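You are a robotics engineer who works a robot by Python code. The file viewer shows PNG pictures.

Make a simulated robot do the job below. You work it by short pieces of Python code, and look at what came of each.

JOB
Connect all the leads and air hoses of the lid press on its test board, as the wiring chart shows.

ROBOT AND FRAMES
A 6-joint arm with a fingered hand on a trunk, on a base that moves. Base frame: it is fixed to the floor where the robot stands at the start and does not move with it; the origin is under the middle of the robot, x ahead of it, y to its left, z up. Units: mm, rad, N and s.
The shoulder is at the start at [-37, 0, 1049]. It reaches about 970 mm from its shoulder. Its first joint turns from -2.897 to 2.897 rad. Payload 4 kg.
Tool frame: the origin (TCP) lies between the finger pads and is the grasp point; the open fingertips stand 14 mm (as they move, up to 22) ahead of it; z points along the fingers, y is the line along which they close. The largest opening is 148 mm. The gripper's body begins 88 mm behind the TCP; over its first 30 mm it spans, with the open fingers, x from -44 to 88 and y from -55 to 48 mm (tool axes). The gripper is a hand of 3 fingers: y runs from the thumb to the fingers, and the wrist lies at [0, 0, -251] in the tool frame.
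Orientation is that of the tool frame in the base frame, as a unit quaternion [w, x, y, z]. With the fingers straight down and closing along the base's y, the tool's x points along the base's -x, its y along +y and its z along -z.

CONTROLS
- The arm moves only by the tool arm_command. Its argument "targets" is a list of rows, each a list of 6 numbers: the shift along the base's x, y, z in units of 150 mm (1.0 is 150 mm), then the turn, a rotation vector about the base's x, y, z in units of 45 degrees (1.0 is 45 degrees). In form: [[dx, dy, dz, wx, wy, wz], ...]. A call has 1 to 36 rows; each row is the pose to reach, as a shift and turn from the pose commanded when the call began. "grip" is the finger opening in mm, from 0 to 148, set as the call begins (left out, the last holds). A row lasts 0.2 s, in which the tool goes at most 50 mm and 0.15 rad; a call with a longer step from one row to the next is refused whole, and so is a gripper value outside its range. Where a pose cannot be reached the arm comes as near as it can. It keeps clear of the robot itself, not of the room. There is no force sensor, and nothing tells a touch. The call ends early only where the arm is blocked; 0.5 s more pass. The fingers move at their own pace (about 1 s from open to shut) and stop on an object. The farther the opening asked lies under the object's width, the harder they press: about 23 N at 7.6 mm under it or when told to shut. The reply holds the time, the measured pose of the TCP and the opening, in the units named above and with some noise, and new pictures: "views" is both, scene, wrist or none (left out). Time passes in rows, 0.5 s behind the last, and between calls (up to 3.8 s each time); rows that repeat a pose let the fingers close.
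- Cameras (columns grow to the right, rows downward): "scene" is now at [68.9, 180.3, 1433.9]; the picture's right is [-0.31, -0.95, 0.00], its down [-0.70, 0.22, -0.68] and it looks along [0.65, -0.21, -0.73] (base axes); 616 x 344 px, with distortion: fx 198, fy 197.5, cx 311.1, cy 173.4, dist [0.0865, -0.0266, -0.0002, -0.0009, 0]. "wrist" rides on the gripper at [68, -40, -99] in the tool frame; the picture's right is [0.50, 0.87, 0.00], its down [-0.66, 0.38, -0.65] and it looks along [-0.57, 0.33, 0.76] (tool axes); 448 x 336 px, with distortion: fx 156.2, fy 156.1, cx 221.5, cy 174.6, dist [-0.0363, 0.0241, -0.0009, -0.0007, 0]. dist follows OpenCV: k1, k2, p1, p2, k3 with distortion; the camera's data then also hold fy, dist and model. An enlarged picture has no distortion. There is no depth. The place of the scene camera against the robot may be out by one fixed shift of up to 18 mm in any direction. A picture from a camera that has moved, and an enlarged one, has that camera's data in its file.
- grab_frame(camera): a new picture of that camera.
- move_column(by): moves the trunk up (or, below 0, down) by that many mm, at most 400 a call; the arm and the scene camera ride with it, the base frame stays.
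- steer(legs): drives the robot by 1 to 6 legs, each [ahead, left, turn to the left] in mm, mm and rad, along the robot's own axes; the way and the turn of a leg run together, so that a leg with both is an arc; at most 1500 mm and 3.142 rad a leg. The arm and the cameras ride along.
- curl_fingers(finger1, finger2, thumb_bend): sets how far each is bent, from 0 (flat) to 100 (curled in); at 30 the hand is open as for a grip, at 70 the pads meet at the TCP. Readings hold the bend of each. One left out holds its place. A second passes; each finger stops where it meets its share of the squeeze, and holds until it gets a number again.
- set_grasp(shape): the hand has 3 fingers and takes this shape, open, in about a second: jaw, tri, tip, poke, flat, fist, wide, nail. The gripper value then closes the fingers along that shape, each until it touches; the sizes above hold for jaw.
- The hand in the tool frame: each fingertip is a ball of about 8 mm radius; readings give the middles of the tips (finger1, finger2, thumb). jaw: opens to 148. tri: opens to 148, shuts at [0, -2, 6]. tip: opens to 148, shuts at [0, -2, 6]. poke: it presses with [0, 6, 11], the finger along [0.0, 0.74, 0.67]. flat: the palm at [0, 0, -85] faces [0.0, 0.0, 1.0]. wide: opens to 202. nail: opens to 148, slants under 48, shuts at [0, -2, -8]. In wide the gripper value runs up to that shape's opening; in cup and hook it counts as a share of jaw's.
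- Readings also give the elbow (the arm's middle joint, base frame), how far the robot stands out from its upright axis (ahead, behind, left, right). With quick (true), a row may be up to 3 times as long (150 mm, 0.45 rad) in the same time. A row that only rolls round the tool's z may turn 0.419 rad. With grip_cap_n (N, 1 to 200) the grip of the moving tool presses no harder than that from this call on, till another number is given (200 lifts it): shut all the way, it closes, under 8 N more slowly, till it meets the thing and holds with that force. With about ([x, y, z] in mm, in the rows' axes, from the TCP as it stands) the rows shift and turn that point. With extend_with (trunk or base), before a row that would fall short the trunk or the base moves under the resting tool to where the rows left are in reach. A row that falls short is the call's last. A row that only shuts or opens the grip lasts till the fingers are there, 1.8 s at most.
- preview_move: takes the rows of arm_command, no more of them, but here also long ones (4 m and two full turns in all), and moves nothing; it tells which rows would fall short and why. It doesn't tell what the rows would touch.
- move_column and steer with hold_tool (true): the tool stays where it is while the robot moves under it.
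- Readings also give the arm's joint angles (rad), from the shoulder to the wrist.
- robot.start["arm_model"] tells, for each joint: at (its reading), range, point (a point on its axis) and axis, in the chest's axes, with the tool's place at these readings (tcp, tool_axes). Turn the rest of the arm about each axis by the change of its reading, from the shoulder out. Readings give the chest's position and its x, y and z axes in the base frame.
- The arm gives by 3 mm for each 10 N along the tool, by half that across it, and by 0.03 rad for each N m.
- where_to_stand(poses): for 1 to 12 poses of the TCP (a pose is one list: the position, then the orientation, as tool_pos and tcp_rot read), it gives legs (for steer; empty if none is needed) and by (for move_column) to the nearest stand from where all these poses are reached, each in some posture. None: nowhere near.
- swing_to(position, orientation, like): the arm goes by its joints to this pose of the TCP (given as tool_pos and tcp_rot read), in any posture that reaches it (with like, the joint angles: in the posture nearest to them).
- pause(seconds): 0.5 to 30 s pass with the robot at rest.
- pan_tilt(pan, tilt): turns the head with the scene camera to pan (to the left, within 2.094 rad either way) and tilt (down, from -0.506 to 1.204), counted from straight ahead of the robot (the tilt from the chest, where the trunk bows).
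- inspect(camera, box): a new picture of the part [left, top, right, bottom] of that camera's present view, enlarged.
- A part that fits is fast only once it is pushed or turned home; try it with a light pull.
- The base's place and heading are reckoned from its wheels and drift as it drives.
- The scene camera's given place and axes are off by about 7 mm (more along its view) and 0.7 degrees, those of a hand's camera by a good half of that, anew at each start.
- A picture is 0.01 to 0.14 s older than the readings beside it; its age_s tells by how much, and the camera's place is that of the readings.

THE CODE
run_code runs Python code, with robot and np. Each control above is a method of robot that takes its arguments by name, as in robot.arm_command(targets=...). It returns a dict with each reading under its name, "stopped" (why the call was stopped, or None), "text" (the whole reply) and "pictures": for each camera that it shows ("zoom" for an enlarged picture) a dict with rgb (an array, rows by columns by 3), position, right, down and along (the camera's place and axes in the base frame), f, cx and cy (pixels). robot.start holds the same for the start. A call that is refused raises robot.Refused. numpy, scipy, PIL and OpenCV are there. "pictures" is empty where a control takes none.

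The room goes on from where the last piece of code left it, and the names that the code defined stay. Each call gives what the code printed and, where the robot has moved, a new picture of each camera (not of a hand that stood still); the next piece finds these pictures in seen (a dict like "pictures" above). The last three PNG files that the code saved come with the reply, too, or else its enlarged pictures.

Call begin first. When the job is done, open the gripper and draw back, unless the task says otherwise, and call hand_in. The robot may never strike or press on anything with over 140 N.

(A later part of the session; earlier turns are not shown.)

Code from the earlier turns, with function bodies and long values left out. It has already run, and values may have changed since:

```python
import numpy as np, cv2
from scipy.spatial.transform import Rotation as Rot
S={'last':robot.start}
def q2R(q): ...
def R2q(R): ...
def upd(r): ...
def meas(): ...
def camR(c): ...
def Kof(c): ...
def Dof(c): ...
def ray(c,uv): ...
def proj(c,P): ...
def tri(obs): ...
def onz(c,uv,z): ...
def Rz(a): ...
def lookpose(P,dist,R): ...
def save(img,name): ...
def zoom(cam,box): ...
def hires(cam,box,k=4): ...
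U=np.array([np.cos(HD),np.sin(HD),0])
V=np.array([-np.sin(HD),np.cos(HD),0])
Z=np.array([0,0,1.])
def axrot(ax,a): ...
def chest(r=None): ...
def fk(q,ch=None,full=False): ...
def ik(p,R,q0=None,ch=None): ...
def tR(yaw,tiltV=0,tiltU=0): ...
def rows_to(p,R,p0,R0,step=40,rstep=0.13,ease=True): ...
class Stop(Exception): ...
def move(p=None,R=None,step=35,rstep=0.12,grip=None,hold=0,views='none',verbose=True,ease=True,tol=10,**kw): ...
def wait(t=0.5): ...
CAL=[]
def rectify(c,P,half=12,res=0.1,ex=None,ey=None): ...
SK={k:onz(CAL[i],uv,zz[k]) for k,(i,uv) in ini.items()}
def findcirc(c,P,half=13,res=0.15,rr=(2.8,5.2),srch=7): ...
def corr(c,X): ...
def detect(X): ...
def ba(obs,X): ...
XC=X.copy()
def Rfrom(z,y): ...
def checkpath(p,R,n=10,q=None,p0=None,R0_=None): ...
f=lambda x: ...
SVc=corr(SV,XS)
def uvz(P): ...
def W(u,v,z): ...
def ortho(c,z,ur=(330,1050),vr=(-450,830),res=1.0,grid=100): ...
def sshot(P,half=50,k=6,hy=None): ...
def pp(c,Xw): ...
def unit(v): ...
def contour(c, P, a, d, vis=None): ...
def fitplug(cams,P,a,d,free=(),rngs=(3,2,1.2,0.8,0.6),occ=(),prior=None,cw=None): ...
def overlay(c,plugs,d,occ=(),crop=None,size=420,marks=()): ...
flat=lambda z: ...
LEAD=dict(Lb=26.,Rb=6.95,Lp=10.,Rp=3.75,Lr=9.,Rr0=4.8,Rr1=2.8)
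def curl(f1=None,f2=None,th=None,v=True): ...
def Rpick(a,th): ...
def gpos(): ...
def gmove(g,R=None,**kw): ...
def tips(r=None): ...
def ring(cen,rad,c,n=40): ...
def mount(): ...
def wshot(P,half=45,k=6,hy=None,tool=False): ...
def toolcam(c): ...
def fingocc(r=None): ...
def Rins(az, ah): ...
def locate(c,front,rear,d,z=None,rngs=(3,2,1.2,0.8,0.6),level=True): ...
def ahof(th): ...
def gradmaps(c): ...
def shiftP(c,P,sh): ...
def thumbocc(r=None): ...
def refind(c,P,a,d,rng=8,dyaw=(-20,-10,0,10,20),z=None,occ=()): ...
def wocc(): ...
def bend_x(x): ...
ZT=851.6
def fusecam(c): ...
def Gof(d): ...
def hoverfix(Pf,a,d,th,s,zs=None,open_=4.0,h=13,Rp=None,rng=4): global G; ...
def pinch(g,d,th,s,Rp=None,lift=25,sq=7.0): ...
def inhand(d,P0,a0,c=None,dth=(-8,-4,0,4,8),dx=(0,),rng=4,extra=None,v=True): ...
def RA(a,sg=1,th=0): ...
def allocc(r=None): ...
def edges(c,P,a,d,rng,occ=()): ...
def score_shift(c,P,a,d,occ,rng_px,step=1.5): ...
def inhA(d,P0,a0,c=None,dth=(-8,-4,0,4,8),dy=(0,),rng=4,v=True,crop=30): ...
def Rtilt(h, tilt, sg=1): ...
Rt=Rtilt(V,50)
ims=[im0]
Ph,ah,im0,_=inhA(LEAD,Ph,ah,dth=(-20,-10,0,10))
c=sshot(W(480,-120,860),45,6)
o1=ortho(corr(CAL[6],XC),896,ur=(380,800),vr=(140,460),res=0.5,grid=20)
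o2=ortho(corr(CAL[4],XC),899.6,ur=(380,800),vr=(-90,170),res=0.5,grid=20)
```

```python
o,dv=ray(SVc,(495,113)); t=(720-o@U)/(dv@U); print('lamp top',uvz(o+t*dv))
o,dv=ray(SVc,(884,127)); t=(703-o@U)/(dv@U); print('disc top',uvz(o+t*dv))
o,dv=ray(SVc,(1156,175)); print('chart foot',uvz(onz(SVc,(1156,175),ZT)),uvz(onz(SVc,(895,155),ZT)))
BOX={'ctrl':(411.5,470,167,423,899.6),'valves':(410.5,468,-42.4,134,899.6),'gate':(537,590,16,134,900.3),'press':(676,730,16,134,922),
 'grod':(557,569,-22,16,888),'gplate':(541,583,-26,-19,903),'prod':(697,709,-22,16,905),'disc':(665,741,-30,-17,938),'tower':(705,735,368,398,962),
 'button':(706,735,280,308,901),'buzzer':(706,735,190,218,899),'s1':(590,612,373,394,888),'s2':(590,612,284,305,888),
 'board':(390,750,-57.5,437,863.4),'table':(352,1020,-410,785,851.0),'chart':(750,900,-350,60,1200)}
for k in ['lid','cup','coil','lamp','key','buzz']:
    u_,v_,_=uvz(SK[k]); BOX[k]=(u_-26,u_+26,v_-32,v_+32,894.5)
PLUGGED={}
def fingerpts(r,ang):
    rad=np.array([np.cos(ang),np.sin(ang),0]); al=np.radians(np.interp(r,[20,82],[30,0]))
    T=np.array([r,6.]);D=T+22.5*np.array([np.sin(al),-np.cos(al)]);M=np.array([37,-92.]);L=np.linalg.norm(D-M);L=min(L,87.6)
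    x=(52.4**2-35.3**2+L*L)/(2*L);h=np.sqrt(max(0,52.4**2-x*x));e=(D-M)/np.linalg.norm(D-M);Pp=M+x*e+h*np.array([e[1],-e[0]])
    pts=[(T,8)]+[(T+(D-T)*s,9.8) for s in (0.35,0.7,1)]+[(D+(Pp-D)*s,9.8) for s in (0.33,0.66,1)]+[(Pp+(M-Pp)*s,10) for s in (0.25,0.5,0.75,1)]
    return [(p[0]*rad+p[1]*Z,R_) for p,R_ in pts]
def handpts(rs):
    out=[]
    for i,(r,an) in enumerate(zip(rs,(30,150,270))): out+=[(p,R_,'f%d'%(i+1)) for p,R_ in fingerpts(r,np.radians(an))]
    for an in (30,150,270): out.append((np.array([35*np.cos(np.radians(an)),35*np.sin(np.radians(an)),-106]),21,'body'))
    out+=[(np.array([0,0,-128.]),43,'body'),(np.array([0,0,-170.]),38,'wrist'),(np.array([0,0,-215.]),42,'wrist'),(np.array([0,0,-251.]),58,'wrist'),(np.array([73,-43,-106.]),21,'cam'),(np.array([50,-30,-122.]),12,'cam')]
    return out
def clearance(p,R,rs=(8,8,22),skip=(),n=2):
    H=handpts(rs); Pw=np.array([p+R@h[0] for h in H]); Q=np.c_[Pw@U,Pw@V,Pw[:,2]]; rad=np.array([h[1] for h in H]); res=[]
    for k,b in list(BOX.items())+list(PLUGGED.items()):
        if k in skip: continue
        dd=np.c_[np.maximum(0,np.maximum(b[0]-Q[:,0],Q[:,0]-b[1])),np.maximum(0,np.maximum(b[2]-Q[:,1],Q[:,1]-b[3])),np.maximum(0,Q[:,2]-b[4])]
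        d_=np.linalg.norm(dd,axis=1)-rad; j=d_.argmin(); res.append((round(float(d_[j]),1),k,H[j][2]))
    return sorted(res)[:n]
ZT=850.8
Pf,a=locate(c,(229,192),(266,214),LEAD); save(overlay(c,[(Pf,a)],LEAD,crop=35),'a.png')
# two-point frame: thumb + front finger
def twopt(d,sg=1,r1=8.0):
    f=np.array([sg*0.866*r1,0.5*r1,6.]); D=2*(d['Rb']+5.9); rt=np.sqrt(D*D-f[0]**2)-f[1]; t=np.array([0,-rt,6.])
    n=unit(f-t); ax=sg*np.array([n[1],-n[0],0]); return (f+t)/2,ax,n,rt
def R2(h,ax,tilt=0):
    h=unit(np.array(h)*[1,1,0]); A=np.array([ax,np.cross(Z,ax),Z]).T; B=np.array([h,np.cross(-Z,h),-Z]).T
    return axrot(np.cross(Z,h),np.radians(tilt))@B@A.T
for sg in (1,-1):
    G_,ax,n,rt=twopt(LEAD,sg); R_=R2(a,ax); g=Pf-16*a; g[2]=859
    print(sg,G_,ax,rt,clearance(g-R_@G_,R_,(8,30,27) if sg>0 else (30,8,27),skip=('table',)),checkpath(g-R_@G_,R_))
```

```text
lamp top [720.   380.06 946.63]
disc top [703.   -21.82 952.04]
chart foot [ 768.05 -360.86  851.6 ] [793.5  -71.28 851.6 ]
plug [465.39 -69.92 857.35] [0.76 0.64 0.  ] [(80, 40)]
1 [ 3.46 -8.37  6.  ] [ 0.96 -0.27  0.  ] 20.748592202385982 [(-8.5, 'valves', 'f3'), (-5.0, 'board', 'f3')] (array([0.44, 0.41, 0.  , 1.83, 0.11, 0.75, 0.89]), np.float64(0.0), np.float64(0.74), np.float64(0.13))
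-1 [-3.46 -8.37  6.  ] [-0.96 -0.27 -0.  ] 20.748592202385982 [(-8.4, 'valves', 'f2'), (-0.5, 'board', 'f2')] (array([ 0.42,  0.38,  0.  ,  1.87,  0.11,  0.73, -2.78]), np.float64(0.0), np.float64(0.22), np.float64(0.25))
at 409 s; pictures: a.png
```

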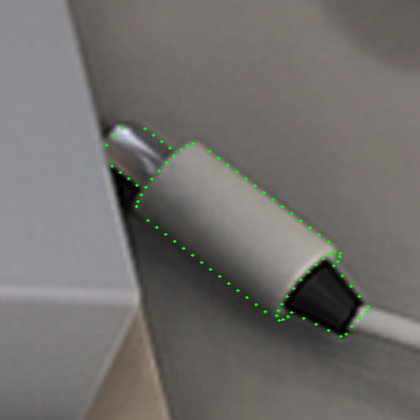

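```python
BOX['disc']=(660,746,-30,-17,953); BOX['tower']=(705,735,366,398,950); BOX['chart']=(765,900,-365,60,1200)
Pf,a=locate(c,(292,114),(328,135),LEAD); im0=overlay(c,[(Pf,a)],LEAD,crop=35)
def r2b(r): return 70-(r-7.5)/1.95
S['sg']=1; G,ax,n,rt=twopt(LEAD,1); R_=R2(a,ax); g=Pf-16*a; g[2]=858.6
print(clearance(g-R_@G,R_,(8,30,27),skip=('table',)),checkpath(g-R_@G,R_))
curl(r2b(8),r2b(32),r2b(rt+6))
gmove(g+R_@n*2+[0,0,70],R_); r=gmove(g+R_@n*2+[0,0,20],step=20,hold=1,grip_cap_n=12); print(r['fingertips'])
c=fusecam(wshot(Pf-8*a,45,6,40)); P,a1=refind(c,Pf,a,LEAD,rng=4,dyaw=(-8,-4,0,4,8),occ=wocc(),z=857.5)
save(np.hstack([im0,overlay(c,[(P,a1)],LEAD,wocc(),crop=35)]),'a.png')
```

```text
plug [ 530.98 -122.85  857.35] [0.72 0.69 0.  ] [(79, 43)]
[(43.4, 'board', 'f3'), (47.4, 'valves', 'f3')] (array([0.51, 0.58, 0.  , 1.51, 0.11, 0.9 , 0.77]), np.float64(0.0), np.float64(0.83), np.float64(0.12))
curl 69.74358974358974 57.43589743589744 60.128927075699494 -> [69.0, 64.0, 60.0] [[8.2, 4.3, 6.0], [-15.5, 9.0, 6.0], [-0.7, -25.8, 6.4]] 18.1 None
at [ 467.6 -273.6  934.8] err [0.59 0.01 0.2 ] rerr [ 0.01  0.   -0.  ] grip 18.2 t 413.5
at [ 466.2 -275.4  882.6] err [-0.81 -1.79 -2.  ] rerr [0.01 0.   0.  ] grip 18.2 t 415.1
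[[8.2, 4.3, 6.0], [-27.5, 16.5, 6.3], [-0.7, -25.8, 6.4]]
plug [ 528.41 -123.84  857.5 ] [ 0.72  0.69 -0.  ] [(74, 70)] score 7.7
at 415 s; pictures: scene, wrist, a.png
```

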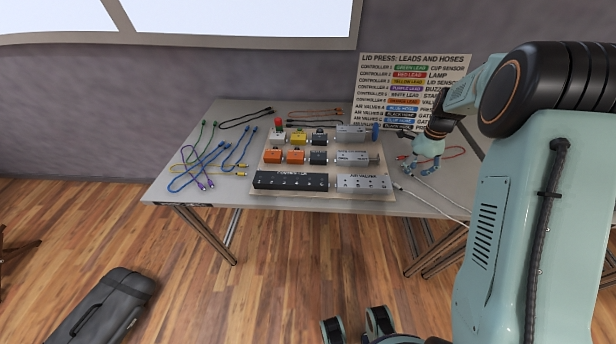

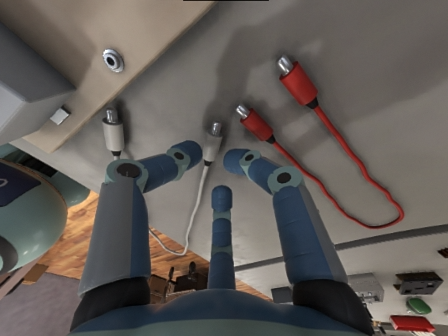

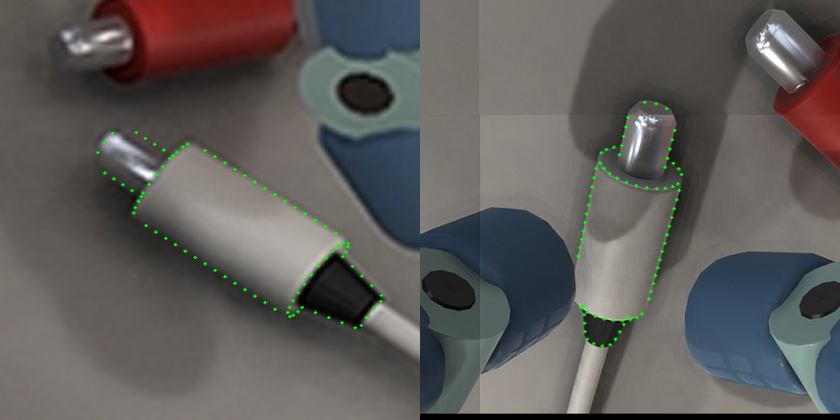

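```python
def inh2(d,P0,a0,c=None,dth=(-8,-4,0,4,8),dy=(0,),rng=4,v=True,crop=30,three=False):
    c=c or wshot(P0-8*a0,42,6,40,tool=True); ct=toolcam(c); occ=allocc(); T=np.array(S['last']['fingertips']); sg=S['sg']; fi=0 if sg>0 else 1
    mid=(T[fi]+T[2])/2; n=unit(T[fi]-T[2]); sc=ct['f']/np.linalg.norm(P0-ct['position']); cands=[]
    for t in dth:
        for y in dy:
            Rr=Rot.from_rotvec(-np.radians(t*sg)*n).as_matrix(); a=unit(Rr@a0+np.radians(y)*n); P=P0+((mid-P0)@a0)*(a0-a)
            v_,sh=score_shift(ct,P,a,d,occ,rng*sc,2.0); cands.append((v_,shiftP(ct,P,sh),a))
    def prior(P,a):
        D=[np.linalg.norm(np.cross(t-P,a)) for t in T]; return [(D[fi]-D[2])*0.4]+([(D[1-fi]-D[2])*0.4] if three else [])
    cands.sort(key=lambda x:-x[0]); best=None
    for v_,P,a in cands[:3]:
        P,a,_,info=fitplug([ct],P,a,d,occ=occ,prior=prior,rngs=(1.5,1.0,0.7,0.5))
        v_,_=score_shift(ct,P,a,d,occ,0)
        if best is None or v_>best[0]: best=(v_,P,a,info)
    v_,P,a,info=best; e=unit(np.cross(a,n))*sg; th=np.degrees(np.arctan2(a[2],a@np.cross(n,Z)*sg)); S['th']=th; S['score']=v_; S['off']=(P-mid)@e; S['s']=(mid-P)@a
    if v: print('P',P,'a',np.round(a,3),'th %.1f off %.1f'%(th,S['off']),'s',(T-P)@a,'D',np.array([np.linalg.norm(np.cross(t-P,a)) for t in T]),info,'score %.1f'%v_)
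    return P,a,overlay(ct,[(P,a)],d,occ,crop=crop),c
Pf,a=P,a1; R_=R2(a,ax); g=Pf-16*a; g[2]=858.6; nw=R_@n
gmove(g+nw*2+[0,0,4],R_,step=8,hold=1); r=gmove(g+nw*0.8,step=2,hold=1); print(r['fingertips'])
curl(th=75); r=wait(0.5); print(r['fingertips'],r['bend'])
r=gmove(g+[0,0,12],step=5,hold=1); print(r['fingertips'])
Ph,ah,im0,_=inh2(LEAD,G+16*ax+[0,0,1.5],ax,dy=(-6,0,6)); save(im0,'a.png')
```

```text
at [ 465.3 -275.1  868.1] err [ 0.94 -1.12 -0.5 ] rerr [ 0.01 -0.   -0.  ] grip 18.2 t 416.9
at [ 464.5 -274.2  864.9] err [ 0.72 -1.27  0.3 ] rerr [ 0.01  0.   -0.  ] grip 17.5 t 418.6
[[8.7, 4.7, 6.1], [-29.7, 14.9, 4.9], [-0.7, -25.8, 6.4]]
curl None None 75 -> [67.0, 57.0, 68.0] [[10.5, 6.8, 6.7], [-26.4, 15.9, 6.2], [-0.2, -16.2, 7.7]] 10.4 None
[[11.5, 5.8, 6.9], [-26.4, 15.9, 6.2], [-0.5, -16.1, 9.5]] [67.0, 57.0, 68.0]
at [ 462.5 -272.8  876.8] err [-0.89 -0.57  0.2 ] rerr [ 0.01 -0.   -0.  ] grip 9.4 t 422.1
[[9.5, 6.9, 7.5], [-27.9, 16.2, 6.6], [-0.4, -14.3, 10.3]]
P [20.35 -9.07 10.71] a [ 0.93 -0.36 -0.03] th -1.5 off 2.3 s [-15.8  -53.99 -17.43] D [11.54  8.22 12.42] [(53, 48)] score 6.4
at 422 s; pictures: scene, wrist, a.png
```

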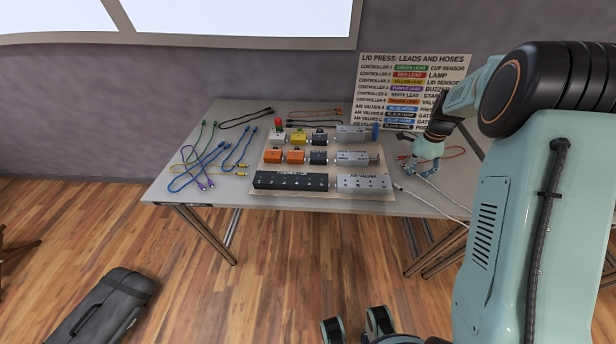

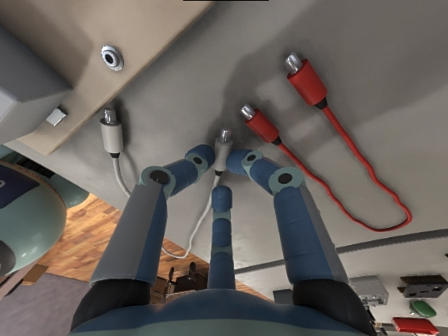

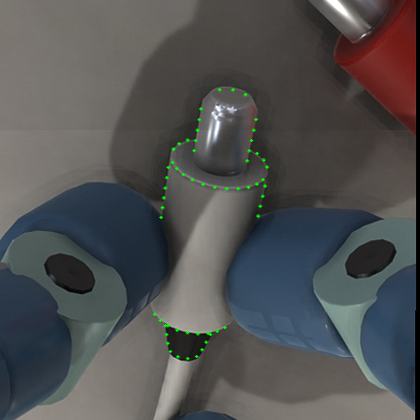

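```python
def Rplug(a_t,n_t,h,pitch,sg=1):
    h=unit(np.array(h)*[1,1,0]); aw=np.cos(np.radians(pitch))*h-np.sin(np.radians(pitch))*Z; nw=sg*np.cross(-Z,h)
    n_=unit(n_t-a_t*(n_t@a_t)); return np.array([aw,nw,np.cross(aw,nw)]).T@np.array([a_t,n_,np.cross(a_t,n_)])
T=np.array(S['last']['fingertips']); nt=unit((T[0]-T[2])*[1,1,0]); G=Ph+S['s']*ah; L=10-S['s']; print(G,L)
Rt=Rplug(ah,nt,V,45); vf=-42.4; top=899.6
g0=W(439,vf-L*0.707-5,top+L*0.707-3)
print(clearance(g0-Rt@G,Rt,(11,32,15)),checkpath(g0-Rt@G,Rt))
gmove(gpos()+[0,0,30],step=15); gmove(g0+W(0,-8,14),Rt,step=20,rstep=0.12); gmove(g0,step=6,hold=1)
Ph,ah,im0,_=inh2(LEAD,Ph,ah,dth=(-15,-10,-5,0,5),dy=(-5,0,5)); print(S['last']['fingertips']); save(im0,'a.png')
```

```text
[ 4.86 -3.06 11.14] 26.614101984355717
[(15.0, 'valves', 'f1'), (46.8, 'board', 'f1')] (array([-0.01,  0.41,  0.  ,  1.85, -0.87,  1.16,  1.19]), np.float64(0.0), np.float64(0.72), np.float64(0.12))
at [ 465.2 -272.9  906.6] err [ 1.81 -0.67  0.  ] rerr [ 0.01 -0.   -0.  ] grip 9.4 t 423.4
at [ 406.8 -182.2  941. ] err [-0.48 -1.4  -0.18] rerr [ 0.    0.01 -0.  ] grip 8.9 t 426.5
at [ 409.2 -173.   928.1] err [-0.14  0.07  0.92] rerr [0. 0. 0.] grip 8.9 t 427.9
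P [19.95 -9.32 11.01] a [ 0.93 -0.37 -0.08] th -4.6 off 3.4 s [-15.41 -53.4  -16.93] D [12.13 10.47 12.37] [(46, 44)] score 6.2
[[9.5, 6.9, 7.5], [-27.9, 16.2, 6.6], [-0.4, -14.3, 10.3]]
at 428 s; pictures: scene, wrist, a.png
```

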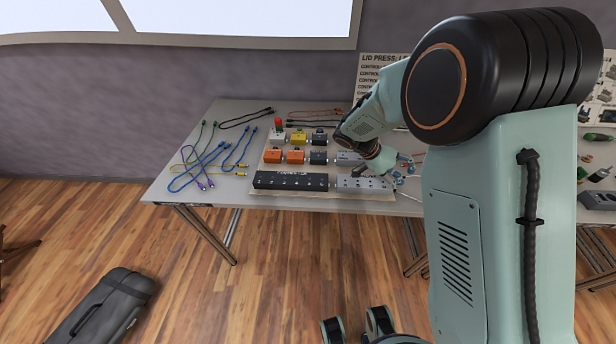

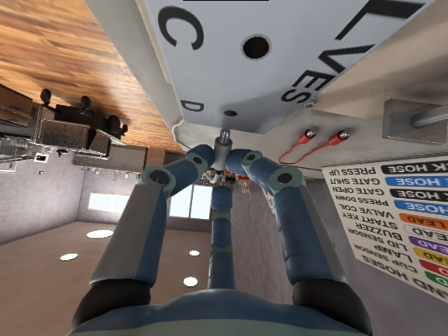

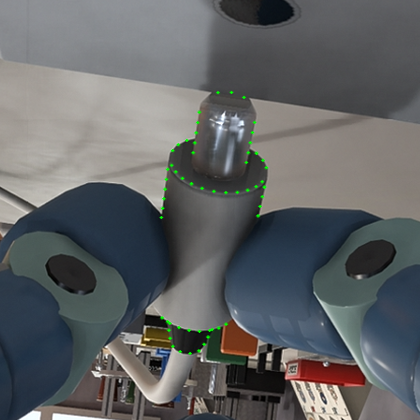

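```python
gmove(g0-[0,0,2.5],hold=1); ims=[]
for v,z in [(vf-17,top+14),(vf-10,top+16.5),(vf-3,top+18.5)]:
    r=gmove(W(439,v,z),step=3,hold=1); print(r['fingertips'])
    Ph,ah,im0,_=inh2(LEAD,Ph,ah,dth=(0,5,10,15,20,25)); ims.append(im0)
save(np.hstack(ims),'a.png')
```

```text
at [ 409.3 -172.9  923.6] err [-0.04  0.17 -1.08] rerr [0. 0. 0.] grip 8.9 t 428.4
at [ 410.4 -166.8  924.6] err [-0.69 -0.32 -0.76] rerr [ 0.    0.01 -0.  ] grip 8.4 t 429.9
[[7.8, 6.9, 6.8], [-27.9, 16.2, 6.6], [-0.4, -14.3, 10.3]]
P [19.11 -8.3  14.8 ] a [ 0.93 -0.34  0.12] th 6.7 off 4.4 s [-16.63 -53.14 -16.71] D [12.1   7.32 12.55] [(46, 44)] score 5.5
at [ 412.9 -161.2  925.8] err [ 0.01 -1.48 -2.06] rerr [0.01 0.   0.  ] grip 1.1 t 431.4
[[8.1, 5.4, 6.5], [-27.9, 16.2, 6.6], [0.0, -9.1, 7.0]]
P [21.65 -6.79 20.82] a [ 0.84 -0.33  0.44] th 26.1 off 4.9 s [-21.64 -55.28 -23.35] D [ 8.31 11.41 10.93] [(19, 18)] score 2.0
at [ 415.3 -152.9  930.2] err [0.61 0.05 0.34] rerr [0.01 0.   0.  ] grip 1.3 t 433.0
[[8.7, 4.5, 5.7], [-27.9, 16.2, 6.6], [0.0, -9.1, 7.0]]
P [23.57 -4.7  19.89] a [ 0.84 -0.32  0.43] th 25.9 off 4.9 s [-21.59 -55.88 -24.01] D [ 6.41 11.82 12.82] [(27, 27)] score 2.9
at 433 s; pictures: scene, wrist, a.png
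```

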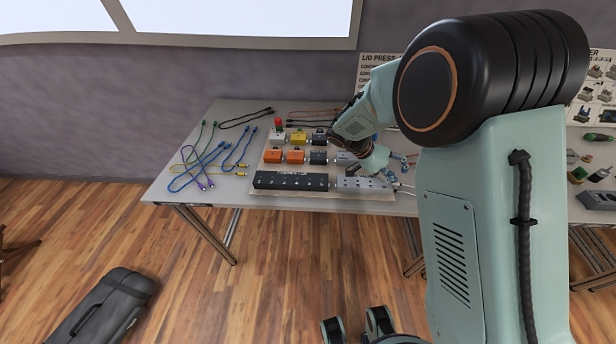

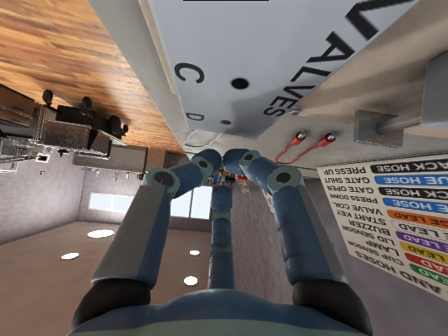

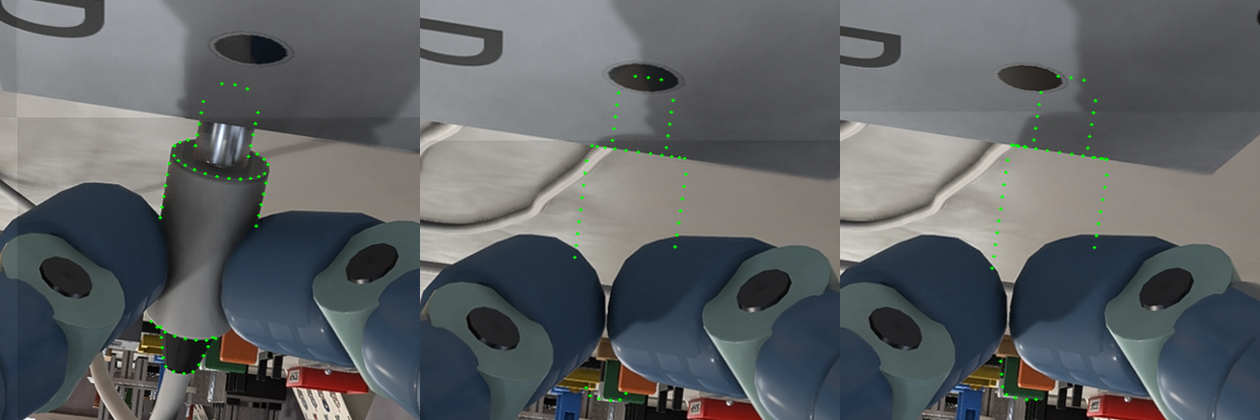

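```python
gmove(W(450,-60,990)); curl(60,60,58); gmove(W(420,-200,1040),R2(V,ax))
c=sshot(W(480,-180,860),90,4,50); save(c['rgb'],'b.png')
```

```text
at [ 421.4 -171.1 1002.1] err [-0.16 -1.21  0.34] rerr [0.01 0.   0.  ] grip 1.3 t 434.6
curl 60 60 58 -> [62.0, 60.0, 62.0] [[19.1, 11.4, 6.5], [-23.1, 12.2, 6.5], [0.1, -22.4, 5.3]] 22.8 None
at [ 356.6 -307.9 1050.8] err [ 1.97 -0.91 -0.34] rerr [0.   0.   0.01] grip 35.7 t 438.4
at 438 s; pictures: scene, wrist, b.png
```

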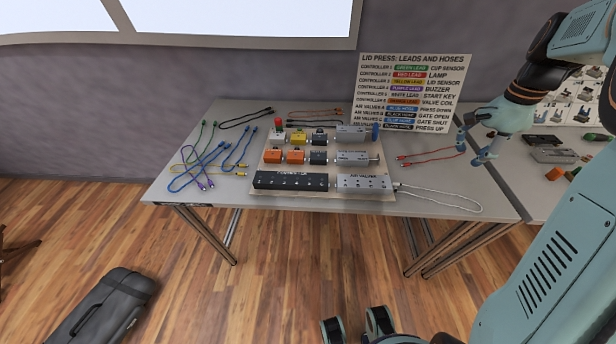

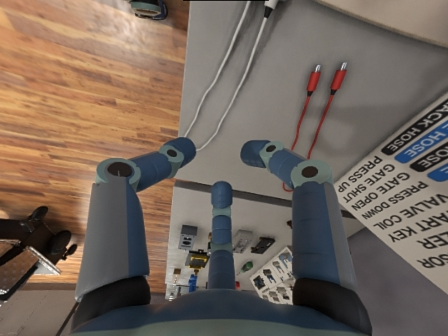

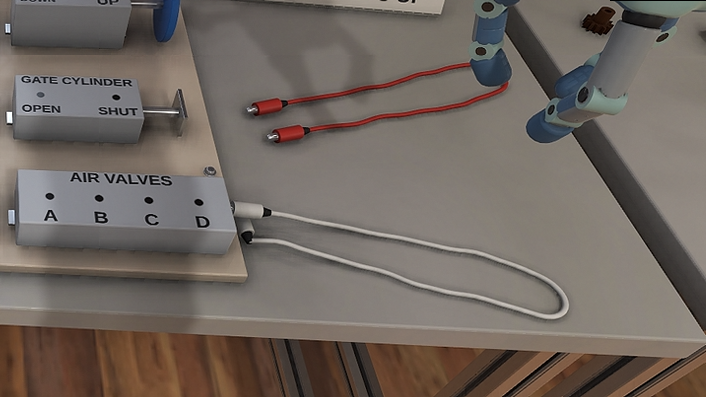

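```python
Pw=W(445,-70,862); Rv=tR(-130,0,5); p=lookpose(Pw,200,Rv); print(uvz(p),clearance(p,Rv,(50,50,50)),checkpath(p,Rv))
move(p+[0,0,50],Rv,grip=70); move(p+[0,0,25],hold=2)
c=fusecam(wshot(Pw,50,6,40)); save(c['rgb'],'a.png')
```

```text
[441.44 -22.94 918.52] [(12.6, 'valves', 'f3'), (39.1, 'board', 'f2')] (array([0.35, 0.28, 0.  , 1.85, 0.2 , 0.86, 0.22]), np.float64(0.0), np.float64(0.71), np.float64(0.06))
at [ 422.4 -136.5  968.3] err [ 1.69 -0.84 -0.22] rerr [0.01 0.   0.01] grip 69.8 t 440.6
at [ 422.5 -135.5  943. ] err [ 1.79  0.16 -0.52] rerr [0.01 0.   0.01] grip 69.8 t 441.9
at 442 s; pictures: scene, wrist, a.png
```

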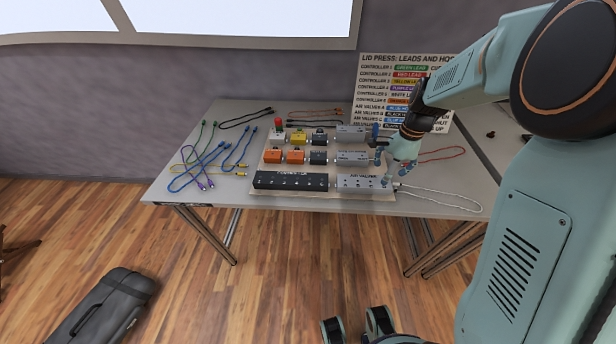

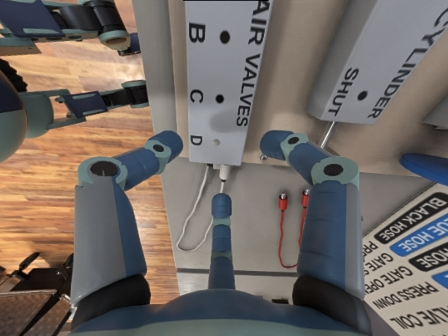

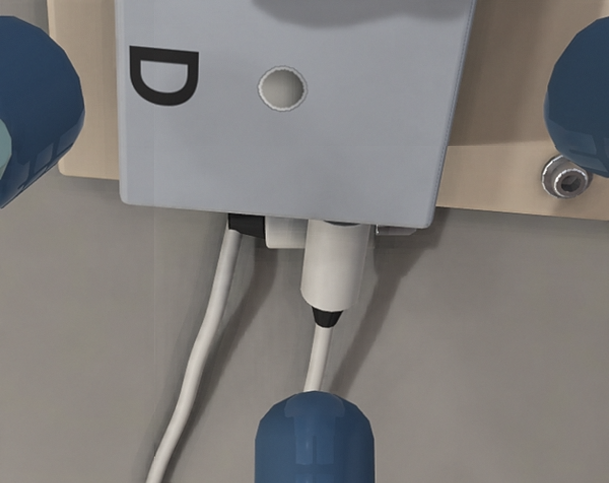

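```python
cA=c
Rv=tR(40,0,-5); p=lookpose(Pw,200,Rv); print(uvz(p),clearance(p,Rv,(43,43,43)),checkpath(p+[0,0,30],Rv))
move(S['p']+[0,0,30]); move(p+[0,0,50],tR(-45,0,0)); move(p+[0,0,40],Rv); move(p+[0,0,5],hold=2)
cB=fusecam(wshot(Pw,40,6,32)); save(cB['rgb'],'a.png')
```

```text
[ 439.51 -116.89  918.5 ] [(23.7, 'valves', 'f2'), (40.6, 'board', 'f2')] (array([ 0.47,  0.25,  0.  ,  1.81, -0.01,  0.9 , -2.73]), np.float64(0.0), np.float64(0.27), np.float64(0.32))
at [ 421.3 -137.5  974.7] err [ 0.59 -1.84  1.18] rerr [ 0.01  0.   -0.  ] grip 69.8 t 443.1
at [ 396.  -225.8  967. ] err [ 1.31  0.15 -1.5 ] rerr [-0.    0.01  0.  ] grip 69.8 t 446.7
at [ 393.9 -226.   957.8] err [-0.79 -0.05 -0.7 ] rerr [-0. -0.  0.] grip 69.8 t 450.2
at [ 393.9 -225.6  923.4] err [-0.79  0.35 -0.1 ] rerr [-0. -0.  0.] grip 69.8 t 451.5
at 452 s; pictures: scene, wrist, a.png
```

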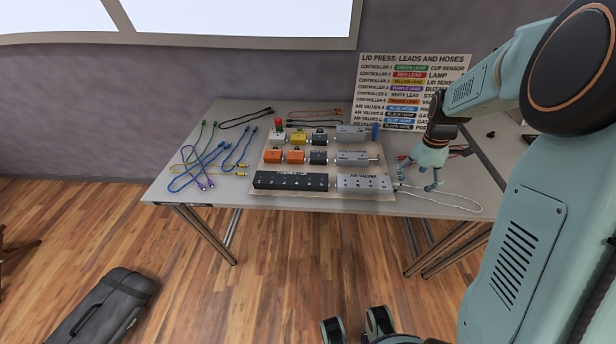

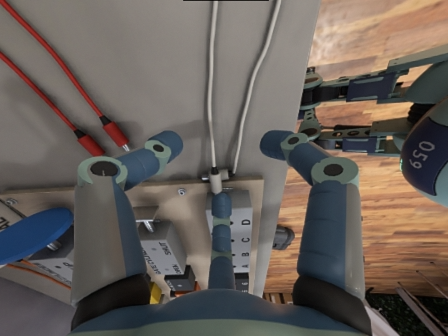

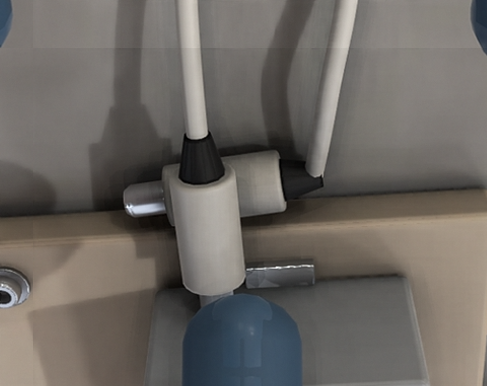

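```python
Pr,e_=tri([(cB,(197,136)),(cA,(326,325))]); print(uvz(Pr),e_)
Pfr=onz(cB,(213,280),Pr[2]); a=unit(Pfr-Pr); print(uvz(Pfr),np.linalg.norm(Pfr-Pr))
PU,aU,_,info=fitplug([cA,cB],Pr+35*a,a,LEAD,rngs=(2.5,2,1.5,1,0.7)); print(uvz(PU),uvz(aU),info)
PL,aL=locate(cB,(166,192),(283,181),LEAD)
save(np.hstack([overlay(cA,[(PU,aU)],LEAD,crop=35),overlay(cB,[(PU,aU),(PL,aL)],LEAD,crop=35)]),'a.png')
```

```text
[451.87 -89.2  870.14] [0.2, 0.2]
[452.53 -50.89 870.14] 38.31600717795916
[451.92 -53.96 872.93] [-0.    0.99  0.14] [(54, 50), (70, 64)]
plug [461.52 -65.85 857.35] [1.   0.09 0.  ] [(69, 61)]
at 452 s; pictures: a.png
```

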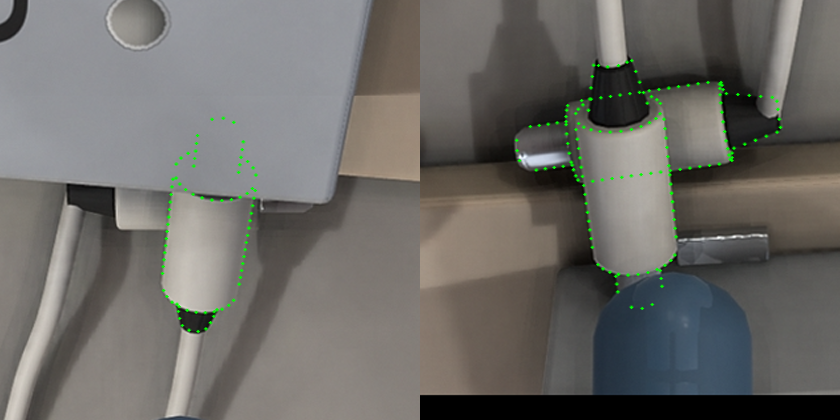

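```python
def RAth(a,yd,th):
    a=unit(a); y=unit(yd-a*(yd@a)); e=np.cross(a,y); e=e if e[2]<0 else -e
    t=np.radians(th); z=np.sin(t)*a+np.cos(t)*e; return np.array([np.cross(y,z),y,z]).T
DC=12.8
def GA(rf,th,dc=DC): return np.array([0,0.5*rf-np.sqrt(dc**2-(0.866*rf*np.sin(np.radians(th)))**2),6.])
S['sg']=1; rf=12.; th=35; G=GA(rf,th); R_=RAth(aU,U,th); g=PU-15.5*aU; yd=R_[:,1]
print(G,clearance(g-R_@G,R_,(rf,rf,24),n=3),checkpath(g+[0,0,60]-R_@G,R_))
curl(r2b(rf),r2b(rf),r2b(24.5)); curl(r2b(rf),r2b(rf),r2b(24.5))
gmove(g+W(0,-40,80),R_); gmove(g+yd*3.5+W(0,-2,18),step=15,hold=1)
c=fusecam(wshot(PU-8*aU,45,6,40)); P,a1,_,info=fitplug([c],PU,aU,LEAD,occ=wocc(),prior=lambda P,a:[(P[2]-PU[2])*2]); print(uvz(P),uvz(a1),info)
save(overlay(c,[(P,a1)],LEAD,wocc(),crop=35),'a.png')
```

```text
[ 0.   -5.33  6.  ] [(4.6, 'table', 'f2'), (5.9, 'board', 'f3'), (11.3, 'valves', 'f1')] (array([ 0.73,  0.54,  0.  ,  1.62,  0.79,  1.37, -0.86]), np.float64(0.0), np.float64(0.49), np.float64(0.21))
curl 67.6923076923077 67.6923076923077 61.282051282051285 -> [57.0, 58.0, 61.0] [[26.6, 16.0, 8.8], [-26.6, 15.3, 8.4], [-0.1, -25.8, 5.1]] 33.9 None
curl 67.6923076923077 67.6923076923077 61.282051282051285 -> [66.0, 67.0, 61.0] [[12.1, 7.3, 6.3], [-12.8, 7.2, 5.7], [-0.1, -25.8, 5.1]] 19.2 None
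at [ 413.7 -229.   953. ] err [ 0.94 -1.85 -2.08] rerr [-0.    0.01  0.01] grip 18.4 t 459.2
at [ 427.7 -190.7  892. ] err [ 1.79  0.62 -1.08] rerr [-0.    0.01  0.01] grip 18.4 t 461.0
[452.59 -54.99 872.91] [-0.01  0.99  0.14] [(64, 60)]
at 461 s; pictures: scene, wrist, a.png
```

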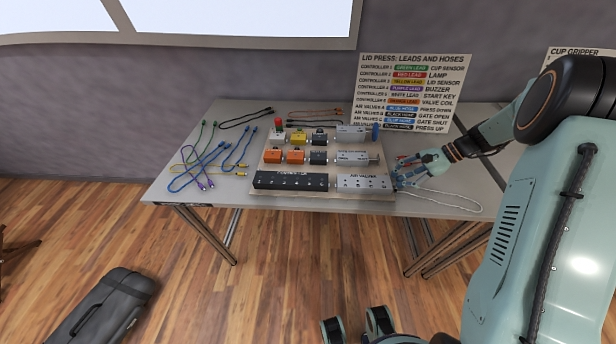

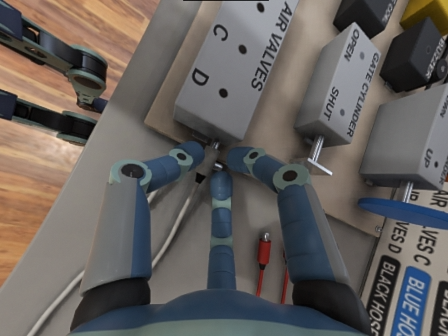

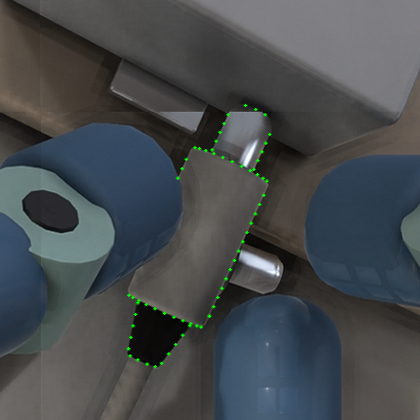

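```python
def inh3(d,P0,a0,c=None,dth=(-8,-4,0,4,8),dy=(0,),rng=4,v=True,crop=30):
    c=c or wshot(P0-8*a0,42,6,40,tool=True); ct=toolcam(c); occ=allocc(); T=np.array(S['last']['fingertips']); mid=(T[0]+T[1])/4+T[2]/2
    sc=ct['f']/np.linalg.norm(P0-ct['position']); cands=[]; sg=S['sg']
    for t in dth:
        for y in dy:
            Rr=Rot.from_rotvec(np.radians([0,-t*sg,0])).as_matrix(); a=unit(Rr@a0+[0,np.radians(y),0]); P=P0+((mid-P0)@a0)*(a0-a)
            v_,sh=score_shift(ct,P,a,d,occ,rng*sc,2.0); cands.append((v_,shiftP(ct,P,sh),a))
    def prior(P,a):
        D=[np.linalg.norm(np.cross(t-P,a)) for t in T]; return [(D[0]-D[2])*0.4,(D[1]-D[2])*0.4]
    cands.sort(key=lambda x:-x[0]); best=None
    for v_,P,a in cands[:3]:
        P,a,_,info=fitplug([ct],P,a,d,occ=occ,prior=prior,rngs=(1.5,1.0,0.7,0.5))
        v_,_=score_shift(ct,P,a,d,occ,0)
        if best is None or v_>best[0]: best=(v_,P,a,info)
    v_,P,a,info=best; e=unit(np.cross(a,[0,1,0]))*sg; S['th']=np.degrees(np.arctan2(a[2],a[0]*sg)); S['score']=v_; S['s']=(mid-P)@a
    if v: print('P',P,'a',np.round(a,3),'th %.1f'%S['th'],'s',(T-P)@a,'perp',(T-P)@e,'D',np.array([np.linalg.norm(np.cross(t-P,a)) for t in T]),info,'sc %.1f'%v_)
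    return P,a,overlay(ct,[(P,a)],d,occ,crop=crop),c
g=(P+PU)/2-15.5*aU
r=gmove(g+yd*3.0+[0,0,0.8],step=5,hold=1,grip_cap_n=5); print(r['fingertips'])
r=gmove(g+yd*0.5+[0,0,0.8],step=3,hold=1); print(r['fingertips'])
curl(th=75); r=wait(0.5); print(r['fingertips'])
ah=np.array([np.cos(np.radians(th)),0,np.sin(np.radians(th))]); Ph=G+15.5*ah
Ph,ah,im0,_=inh3(LEAD,Ph,ah,dy=(-5,0,5))
r=gmove(g+W(0,-20,20),step=6,hold=1); print(r['fingertips'])
Ph,ah,im1,_=inh3(LEAD,Ph,ah,dth=(-8,0,8,16,24),dy=(-5,0,5))
save(np.hstack([im0,im1]),'a.png')
```

```text
at [ 426.7 -188.9  874.8] err [ 0.57  0.94 -1.08] rerr [-0.    0.01  0.01] grip 18.9 t 462.7
[[12.1, 7.3, 6.3], [-12.8, 7.2, 5.7], [-0.1, -25.8, 5.1]]
at [ 425.7 -191.4  874.9] err [ 1.99 -2.2  -0.98] rerr [0.   0.01 0.01] grip 19.0 t 464.5
[[12.1, 7.3, 6.3], [-12.8, 7.2, 5.7], [0.6, -24.7, 4.9]]
curl None None 75 -> [67.0, 67.0, 63.0] [[12.1, 7.3, 6.3], [-12.8, 7.2, 5.7], [0.1, -21.5, 5.7]] 16.1 None
[[12.1, 7.3, 6.3], [-12.8, 7.2, 5.7], [0.1, -21.5, 5.7]]
P [13.01 -4.93 15.77] a [0.81 0.05 0.58] th 35.5 s [ -5.58 -26.18 -17.21] perp [-7.18  6.78 -0.71] D [14.45 15.14 15.7 ] [(55, 53)] sc 7.3
at [ 418.8 -211.3  896.6] err [ 0.71 -2.9   1.52] rerr [0.   0.01 0.01] grip 16.0 t 468.3
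[[12.1, 7.3, 6.3], [-12.8, 7.2, 5.7], [0.1, -21.5, 5.7]]
P [ 8.   -2.96 15.49] a [0.78 0.22 0.58] th 36.9 s [  0.09 -19.7  -16.01] perp [-9.81  4.65 -3.09] D [14.37 15.62 15.68] [(20, 13)] sc 2.0
at 468 s; pictures: scene, wrist, a.png
```

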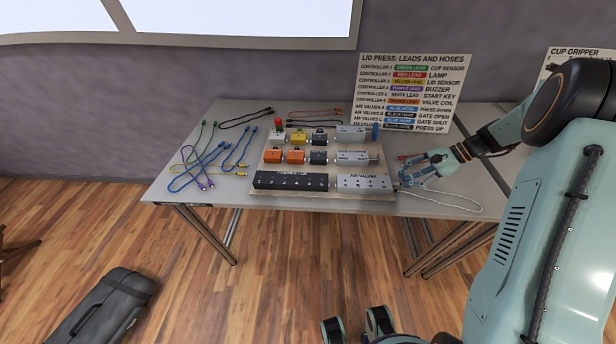

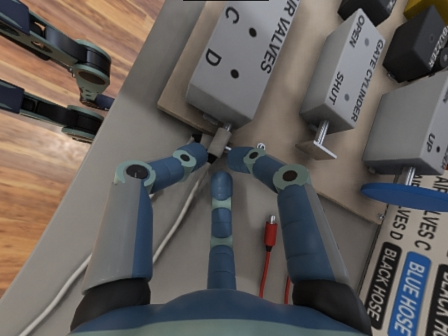

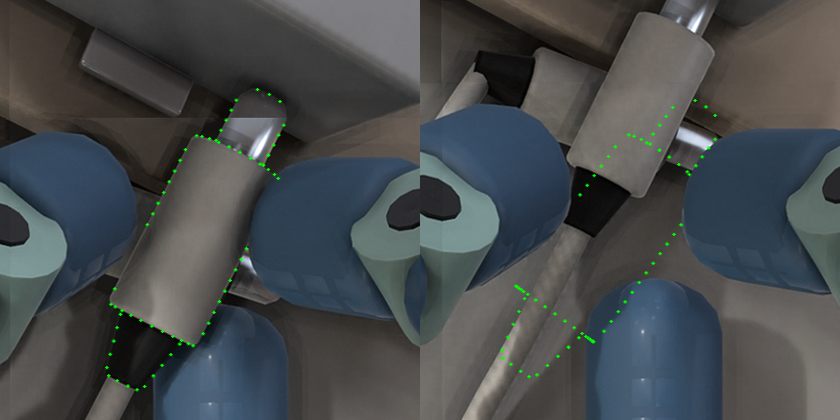

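```python
def setr(r1=None,r2=None,rt=None,tol=1.0,n=4):
    want=[r1,r2,rt]; off=[0,0,0]
    for i in range(n):
        r=curl(*[None if w is None else r2b(w+o) for w,o in zip(want,off)],v=False)
        T=np.array(r['fingertips']); got=np.hypot(T[:,0],T[:,1])
        if all(w is None or abs(g_-w)<tol for w,g_ in zip(want,got)): break
    print('setr',want,'->',got,'calls',i+1); return got
setr(12,12,25)
gmove(g+yd*3.5+W(0,-2,18),step=15,hold=1)
c=fusecam(wshot(PU-8*aU,45,6,40)); P,a1,_,info=fitplug([c],PU,aU,LEAD,occ=wocc(),prior=lambda P,a:[(P[2]-PU[2])*2]); print(uvz(P),uvz(a1),info)
g=P-16*aU
r=gmove(g+yd*3.0+[0,0,3],step=5,hold=1,grip_cap_n=8); r=gmove(g+yd*0.5+[0,0,3],step=3,hold=1); print(r['fingertips'])
curl(th=75); r=wait(0.5); print(r['fingertips'])
ah=np.array([np.cos(np.radians(th)),0,np.sin(np.radians(th))]); Ph=G+16*ah
Ph,ah,im0,_=inh3(LEAD,Ph,ah,dy=(-5,0,5)); save(im0,'a.png')
```

```text
setr [12, 12, 25] -> [14.13 14.69 25.3 ] calls 4
at [ 426.9 -193.7  892.3] err [ 0.8  -1.8  -0.78] rerr [0.   0.01 0.01] grip 18.6 t 473.2
[455.08 -54.98 872.97] [0.04 0.99 0.13] [(67, 64)]
at [ 430.7 -192.5  878.5] err [ 2.1  -0.97  0.45] rerr [0.   0.01 0.01] grip 18.6 t 474.9
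at [ 427.4 -190.7  876.3] err [ 1.22  0.19 -1.75] rerr [0.   0.01 0.01] grip 18.3 t 476.0
[[12.1, 7.3, 6.3], [-12.8, 7.2, 5.7], [0.2, -25.3, 6.3]]
curl None None 75 -> [67.0, 67.0, 67.0] [[12.1, 7.3, 6.3], [-11.9, 8.2, 5.8], [0.1, -16.8, 8.0]] 12.4 None
[[12.5, 7.0, 7.2], [-11.4, 6.4, 6.2], [0.1, -16.8, 8.0]]
P [11.05 -2.05 19.14] a [0.77 0.12 0.63] th 39.3 s [ -5.36 -24.43 -17.13] perp [-10.15   4.22  -1.68] D [14.06 12.09 12.97] [(42, 41)] sc 6.7
at 478 s; pictures: scene, wrist, a.png
```

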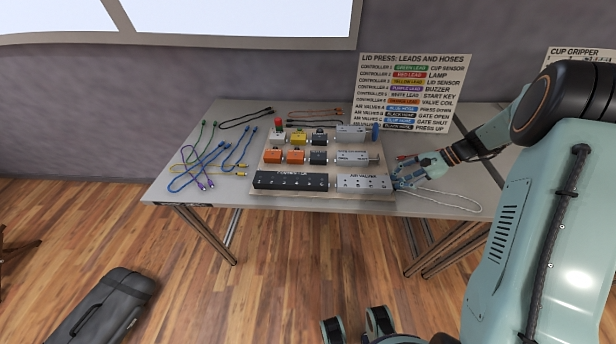

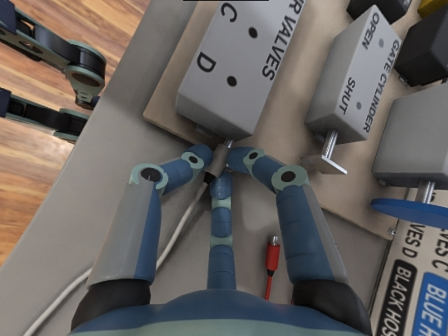

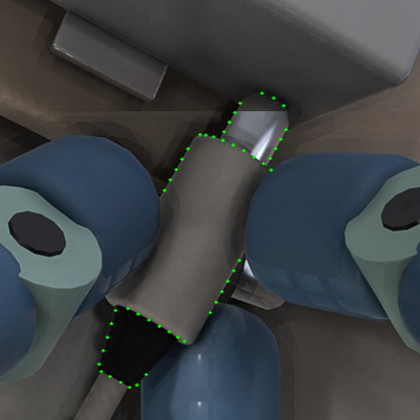

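```python
r=gmove(g+W(0,-25,25),step=6,hold=1); print(r['fingertips'])
Ph,ah,im0,_=inh3(LEAD,Ph,ah,dth=(-8,0,8,16,24),dy=(-5,0,5)); ims=[im0]
r=gmove(g+W(0,-40,35),step=6,hold=1)
for cap in [8,14,200]:
    if S['score']<3.5: break
    r=move(grip=0,grip_cap_n=cap,hold=6); print(cap,r['fingertips'],r['grip_width'])
    Ph,ah,im0,_=inh3(LEAD,Ph,ah,dth=(-8,0,8,16,24,32,40,48),dy=(-8,0,8),rng=5); ims.append(im0)
save(np.hstack(ims[-3:]),'a.png')
```

```text
at [ 418.3 -214.6  898. ] err [-0.97  0.33 -2.05] rerr [-0.    0.01  0.01] grip 8.2 t 480.4
[[12.0, 6.2, 5.4], [-14.6, 6.6, 6.4], [-0.3, -13.6, 7.4]]
P [ 4.12  0.57 23.31] a [0.58 0.21 0.79] th 53.4 s [ -8.28 -22.93 -18.04] perp [-17.01   4.94  -5.94] D [18.6  12.13 12.18] [(28, 21)] sc 2.6
at [ 417.9 -230.2  910.3] err [ 2.48 -0.78  0.25] rerr [-0.    0.01  0.01] grip 8.2 t 482.3
at 482 s; pictures: scene, wrist, a.png
```

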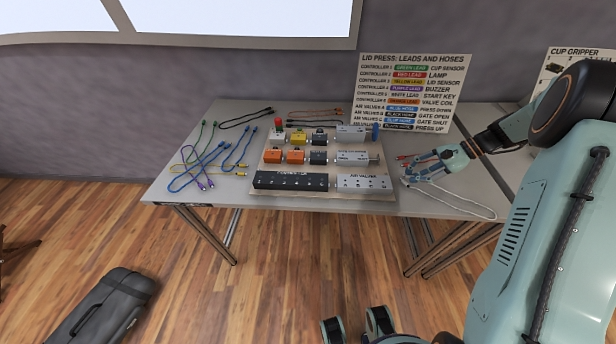

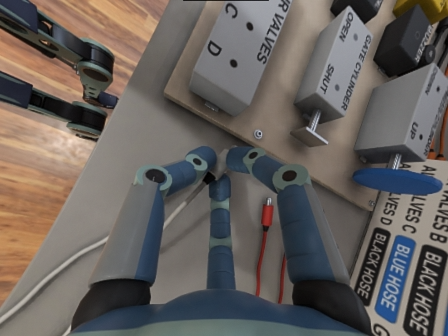

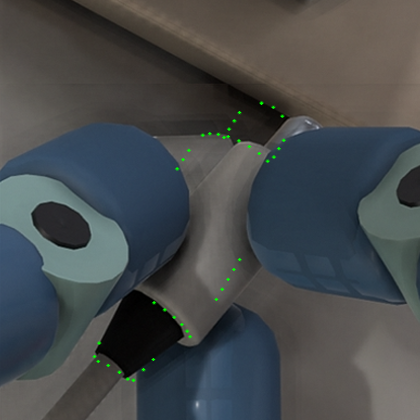

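```python
print(S['last']['fingertips'])
c=wshot(np.array([0,0,12.]),42,6,40,tool=True)
Ph,ah,im0,_=inh3(LEAD,Ph+[0,6,0],ah,c=c,dth=(-16,-8,0,8,16),dy=(0,8,16,24),rng=7)
cs=sshot(gpos(),35,6); save(im0,'a.png'); save(cs['rgb'],'b.png')
```

```text
[[12.0, 6.2, 5.4], [-14.6, 6.6, 6.4], [-0.3, -13.6, 7.4]]
P [ 6.85  4.75 19.54] a [0.64 0.36 0.68] th 46.8 s [ -5.79 -21.95 -19.46] perp [-13.43   6.63  -3.1 ] D [13.96 12.44 12.51] [(29, 26)] sc 4.3
at 482 s; pictures: a.png, b.png
```

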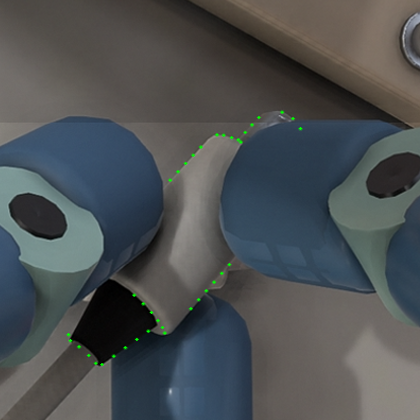

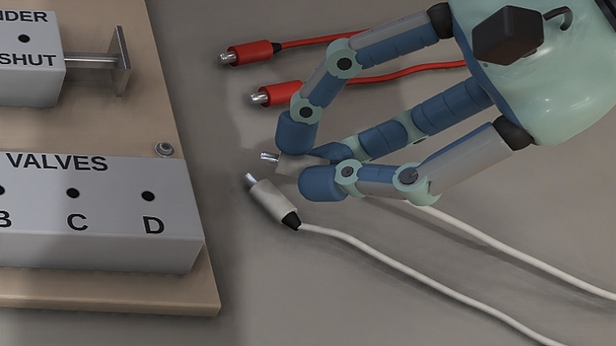

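```python
def inside(P,a,T=None):
    T=np.array(S['last']['fingertips']) if T is None else T; Q=T-P; Q=Q-np.outer(Q@a,a); out=[]
    for i,j,k in [(0,1,2),(0,2,1),(1,2,0)]:
        e=unit(Q[j]-Q[i]); n=Q[k]-Q[i]; n=unit(n-(n@e)*e); out.append(float(-Q[i]@n))
    return np.array(out)   # distance inside of lines f1-f2, f1-thumb, f2-thumb
print(inside(Ph,ah))
for i in range(2):
    wait(2); Ph,ah,im0,_=inh3(LEAD,Ph,ah,dth=(-8,0,8),dy=(-5,0,5),rng=4); print(inside(Ph,ah),S['last']['fingertips'])
save(im0,'a.png')
```

```text
[7.87 9.2  1.94]
P [ 6.83  4.74 19.49] a [0.64 0.36 0.68] th 46.8 s [ -5.73 -21.89 -19.4 ] perp [-13.42   6.65  -3.09] D [13.94 12.44 12.52] [(30, 28)] sc 4.2
[7.86 9.19 1.95] [[12.0, 6.2, 5.4], [-14.6, 6.6, 6.4], [-0.3, -13.6, 7.4]]
P [ 6.77  4.71 19.48] a [0.64 0.36 0.68] th 46.8 s [ -5.69 -21.83 -19.36] perp [-13.45   6.62  -3.12] D [13.98 12.43 12.51] [(29, 27)] sc 4.2
[7.88 9.21 1.92] [[12.0, 6.2, 5.4], [-14.6, 6.6, 6.4], [-0.3, -13.6, 7.4]]
at 486 s; pictures: scene, wrist, a.png
```

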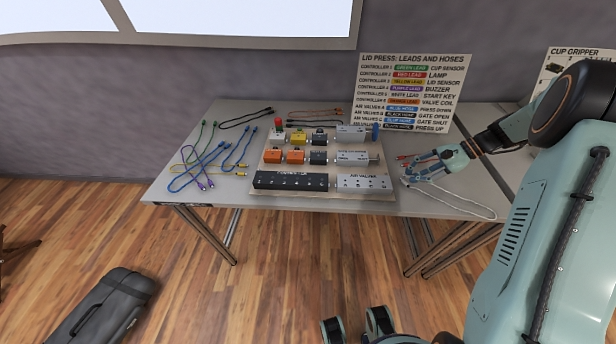

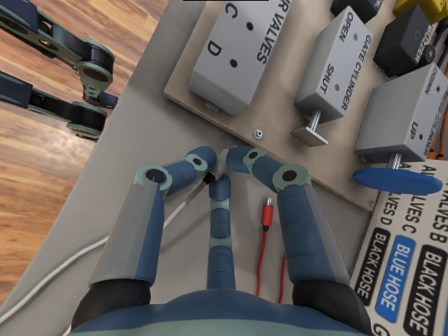

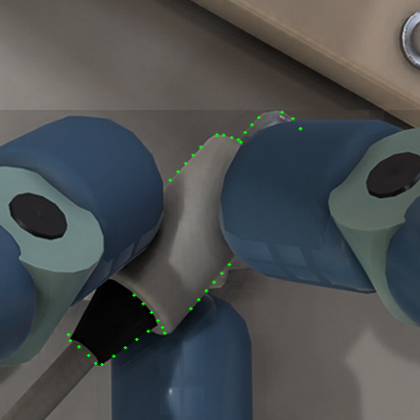

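```python
gmove(gpos()+W(0,-25,-12),step=8); ims=[]
for cap in [8,200]:
    r=move(grip=0,grip_cap_n=cap,hold=6); print(cap,r['fingertips'],r['grip_width'])
    Ph,ah,im0,_=inh3(LEAD,Ph,ah,dth=(-8,0,8,16,24,32,40),dy=(-24,-16,-8,0,8),rng=6); ims.append(im0); print(inside(Ph,ah))
    if S['score']<3: break
save(np.hstack(ims),'a.png')
```

```text
at [ 411.1 -255.   896.6] err [ 2.11 -1.42 -1.45] rerr [0.   0.   0.01] grip 8.2 t 488.0
at [ 411.2 -254.8  896.7] err [ 2.21 -1.22 -1.35] rerr [-0.    0.01  0.01] grip 6.9 t 490.0
8 [[6.8, 4.1, 4.1], [-15.1, 9.1, 7.5], [0.9, -11.2, 7.4]] 6.9
P [ 4.04  4.2  22.77] a [0.53 0.24 0.81] th 56.7 s [-13.71 -21.43 -17.81] perp [-12.55   7.63  -5.81] D [12.97 12.81 12.87] [(32, 28)] sc 4.0
[ 7.21 10.06  1.09]
at [ 411.2 -254.8  896.7] err [ 2.21 -1.22 -1.35] rerr [-0.    0.01  0.01] grip 6.2 t 492.0
200 [[4.8, 3.1, 2.9], [-15.2, 7.1, 6.9], [-0.8, -11.1, 5.0]] 6.2
P [ 0.99  3.3  23.52] a [0.41 0.23 0.89] th 65.4 s [-16.74 -20.4  -20.41] perp [-12.06   7.79  -6.09] D [12.62 11.68 11.7 ] [(29, 24)] sc 3.2
[6.55 9.57 1.06]
at 492 s; pictures: scene, wrist, a.png
```

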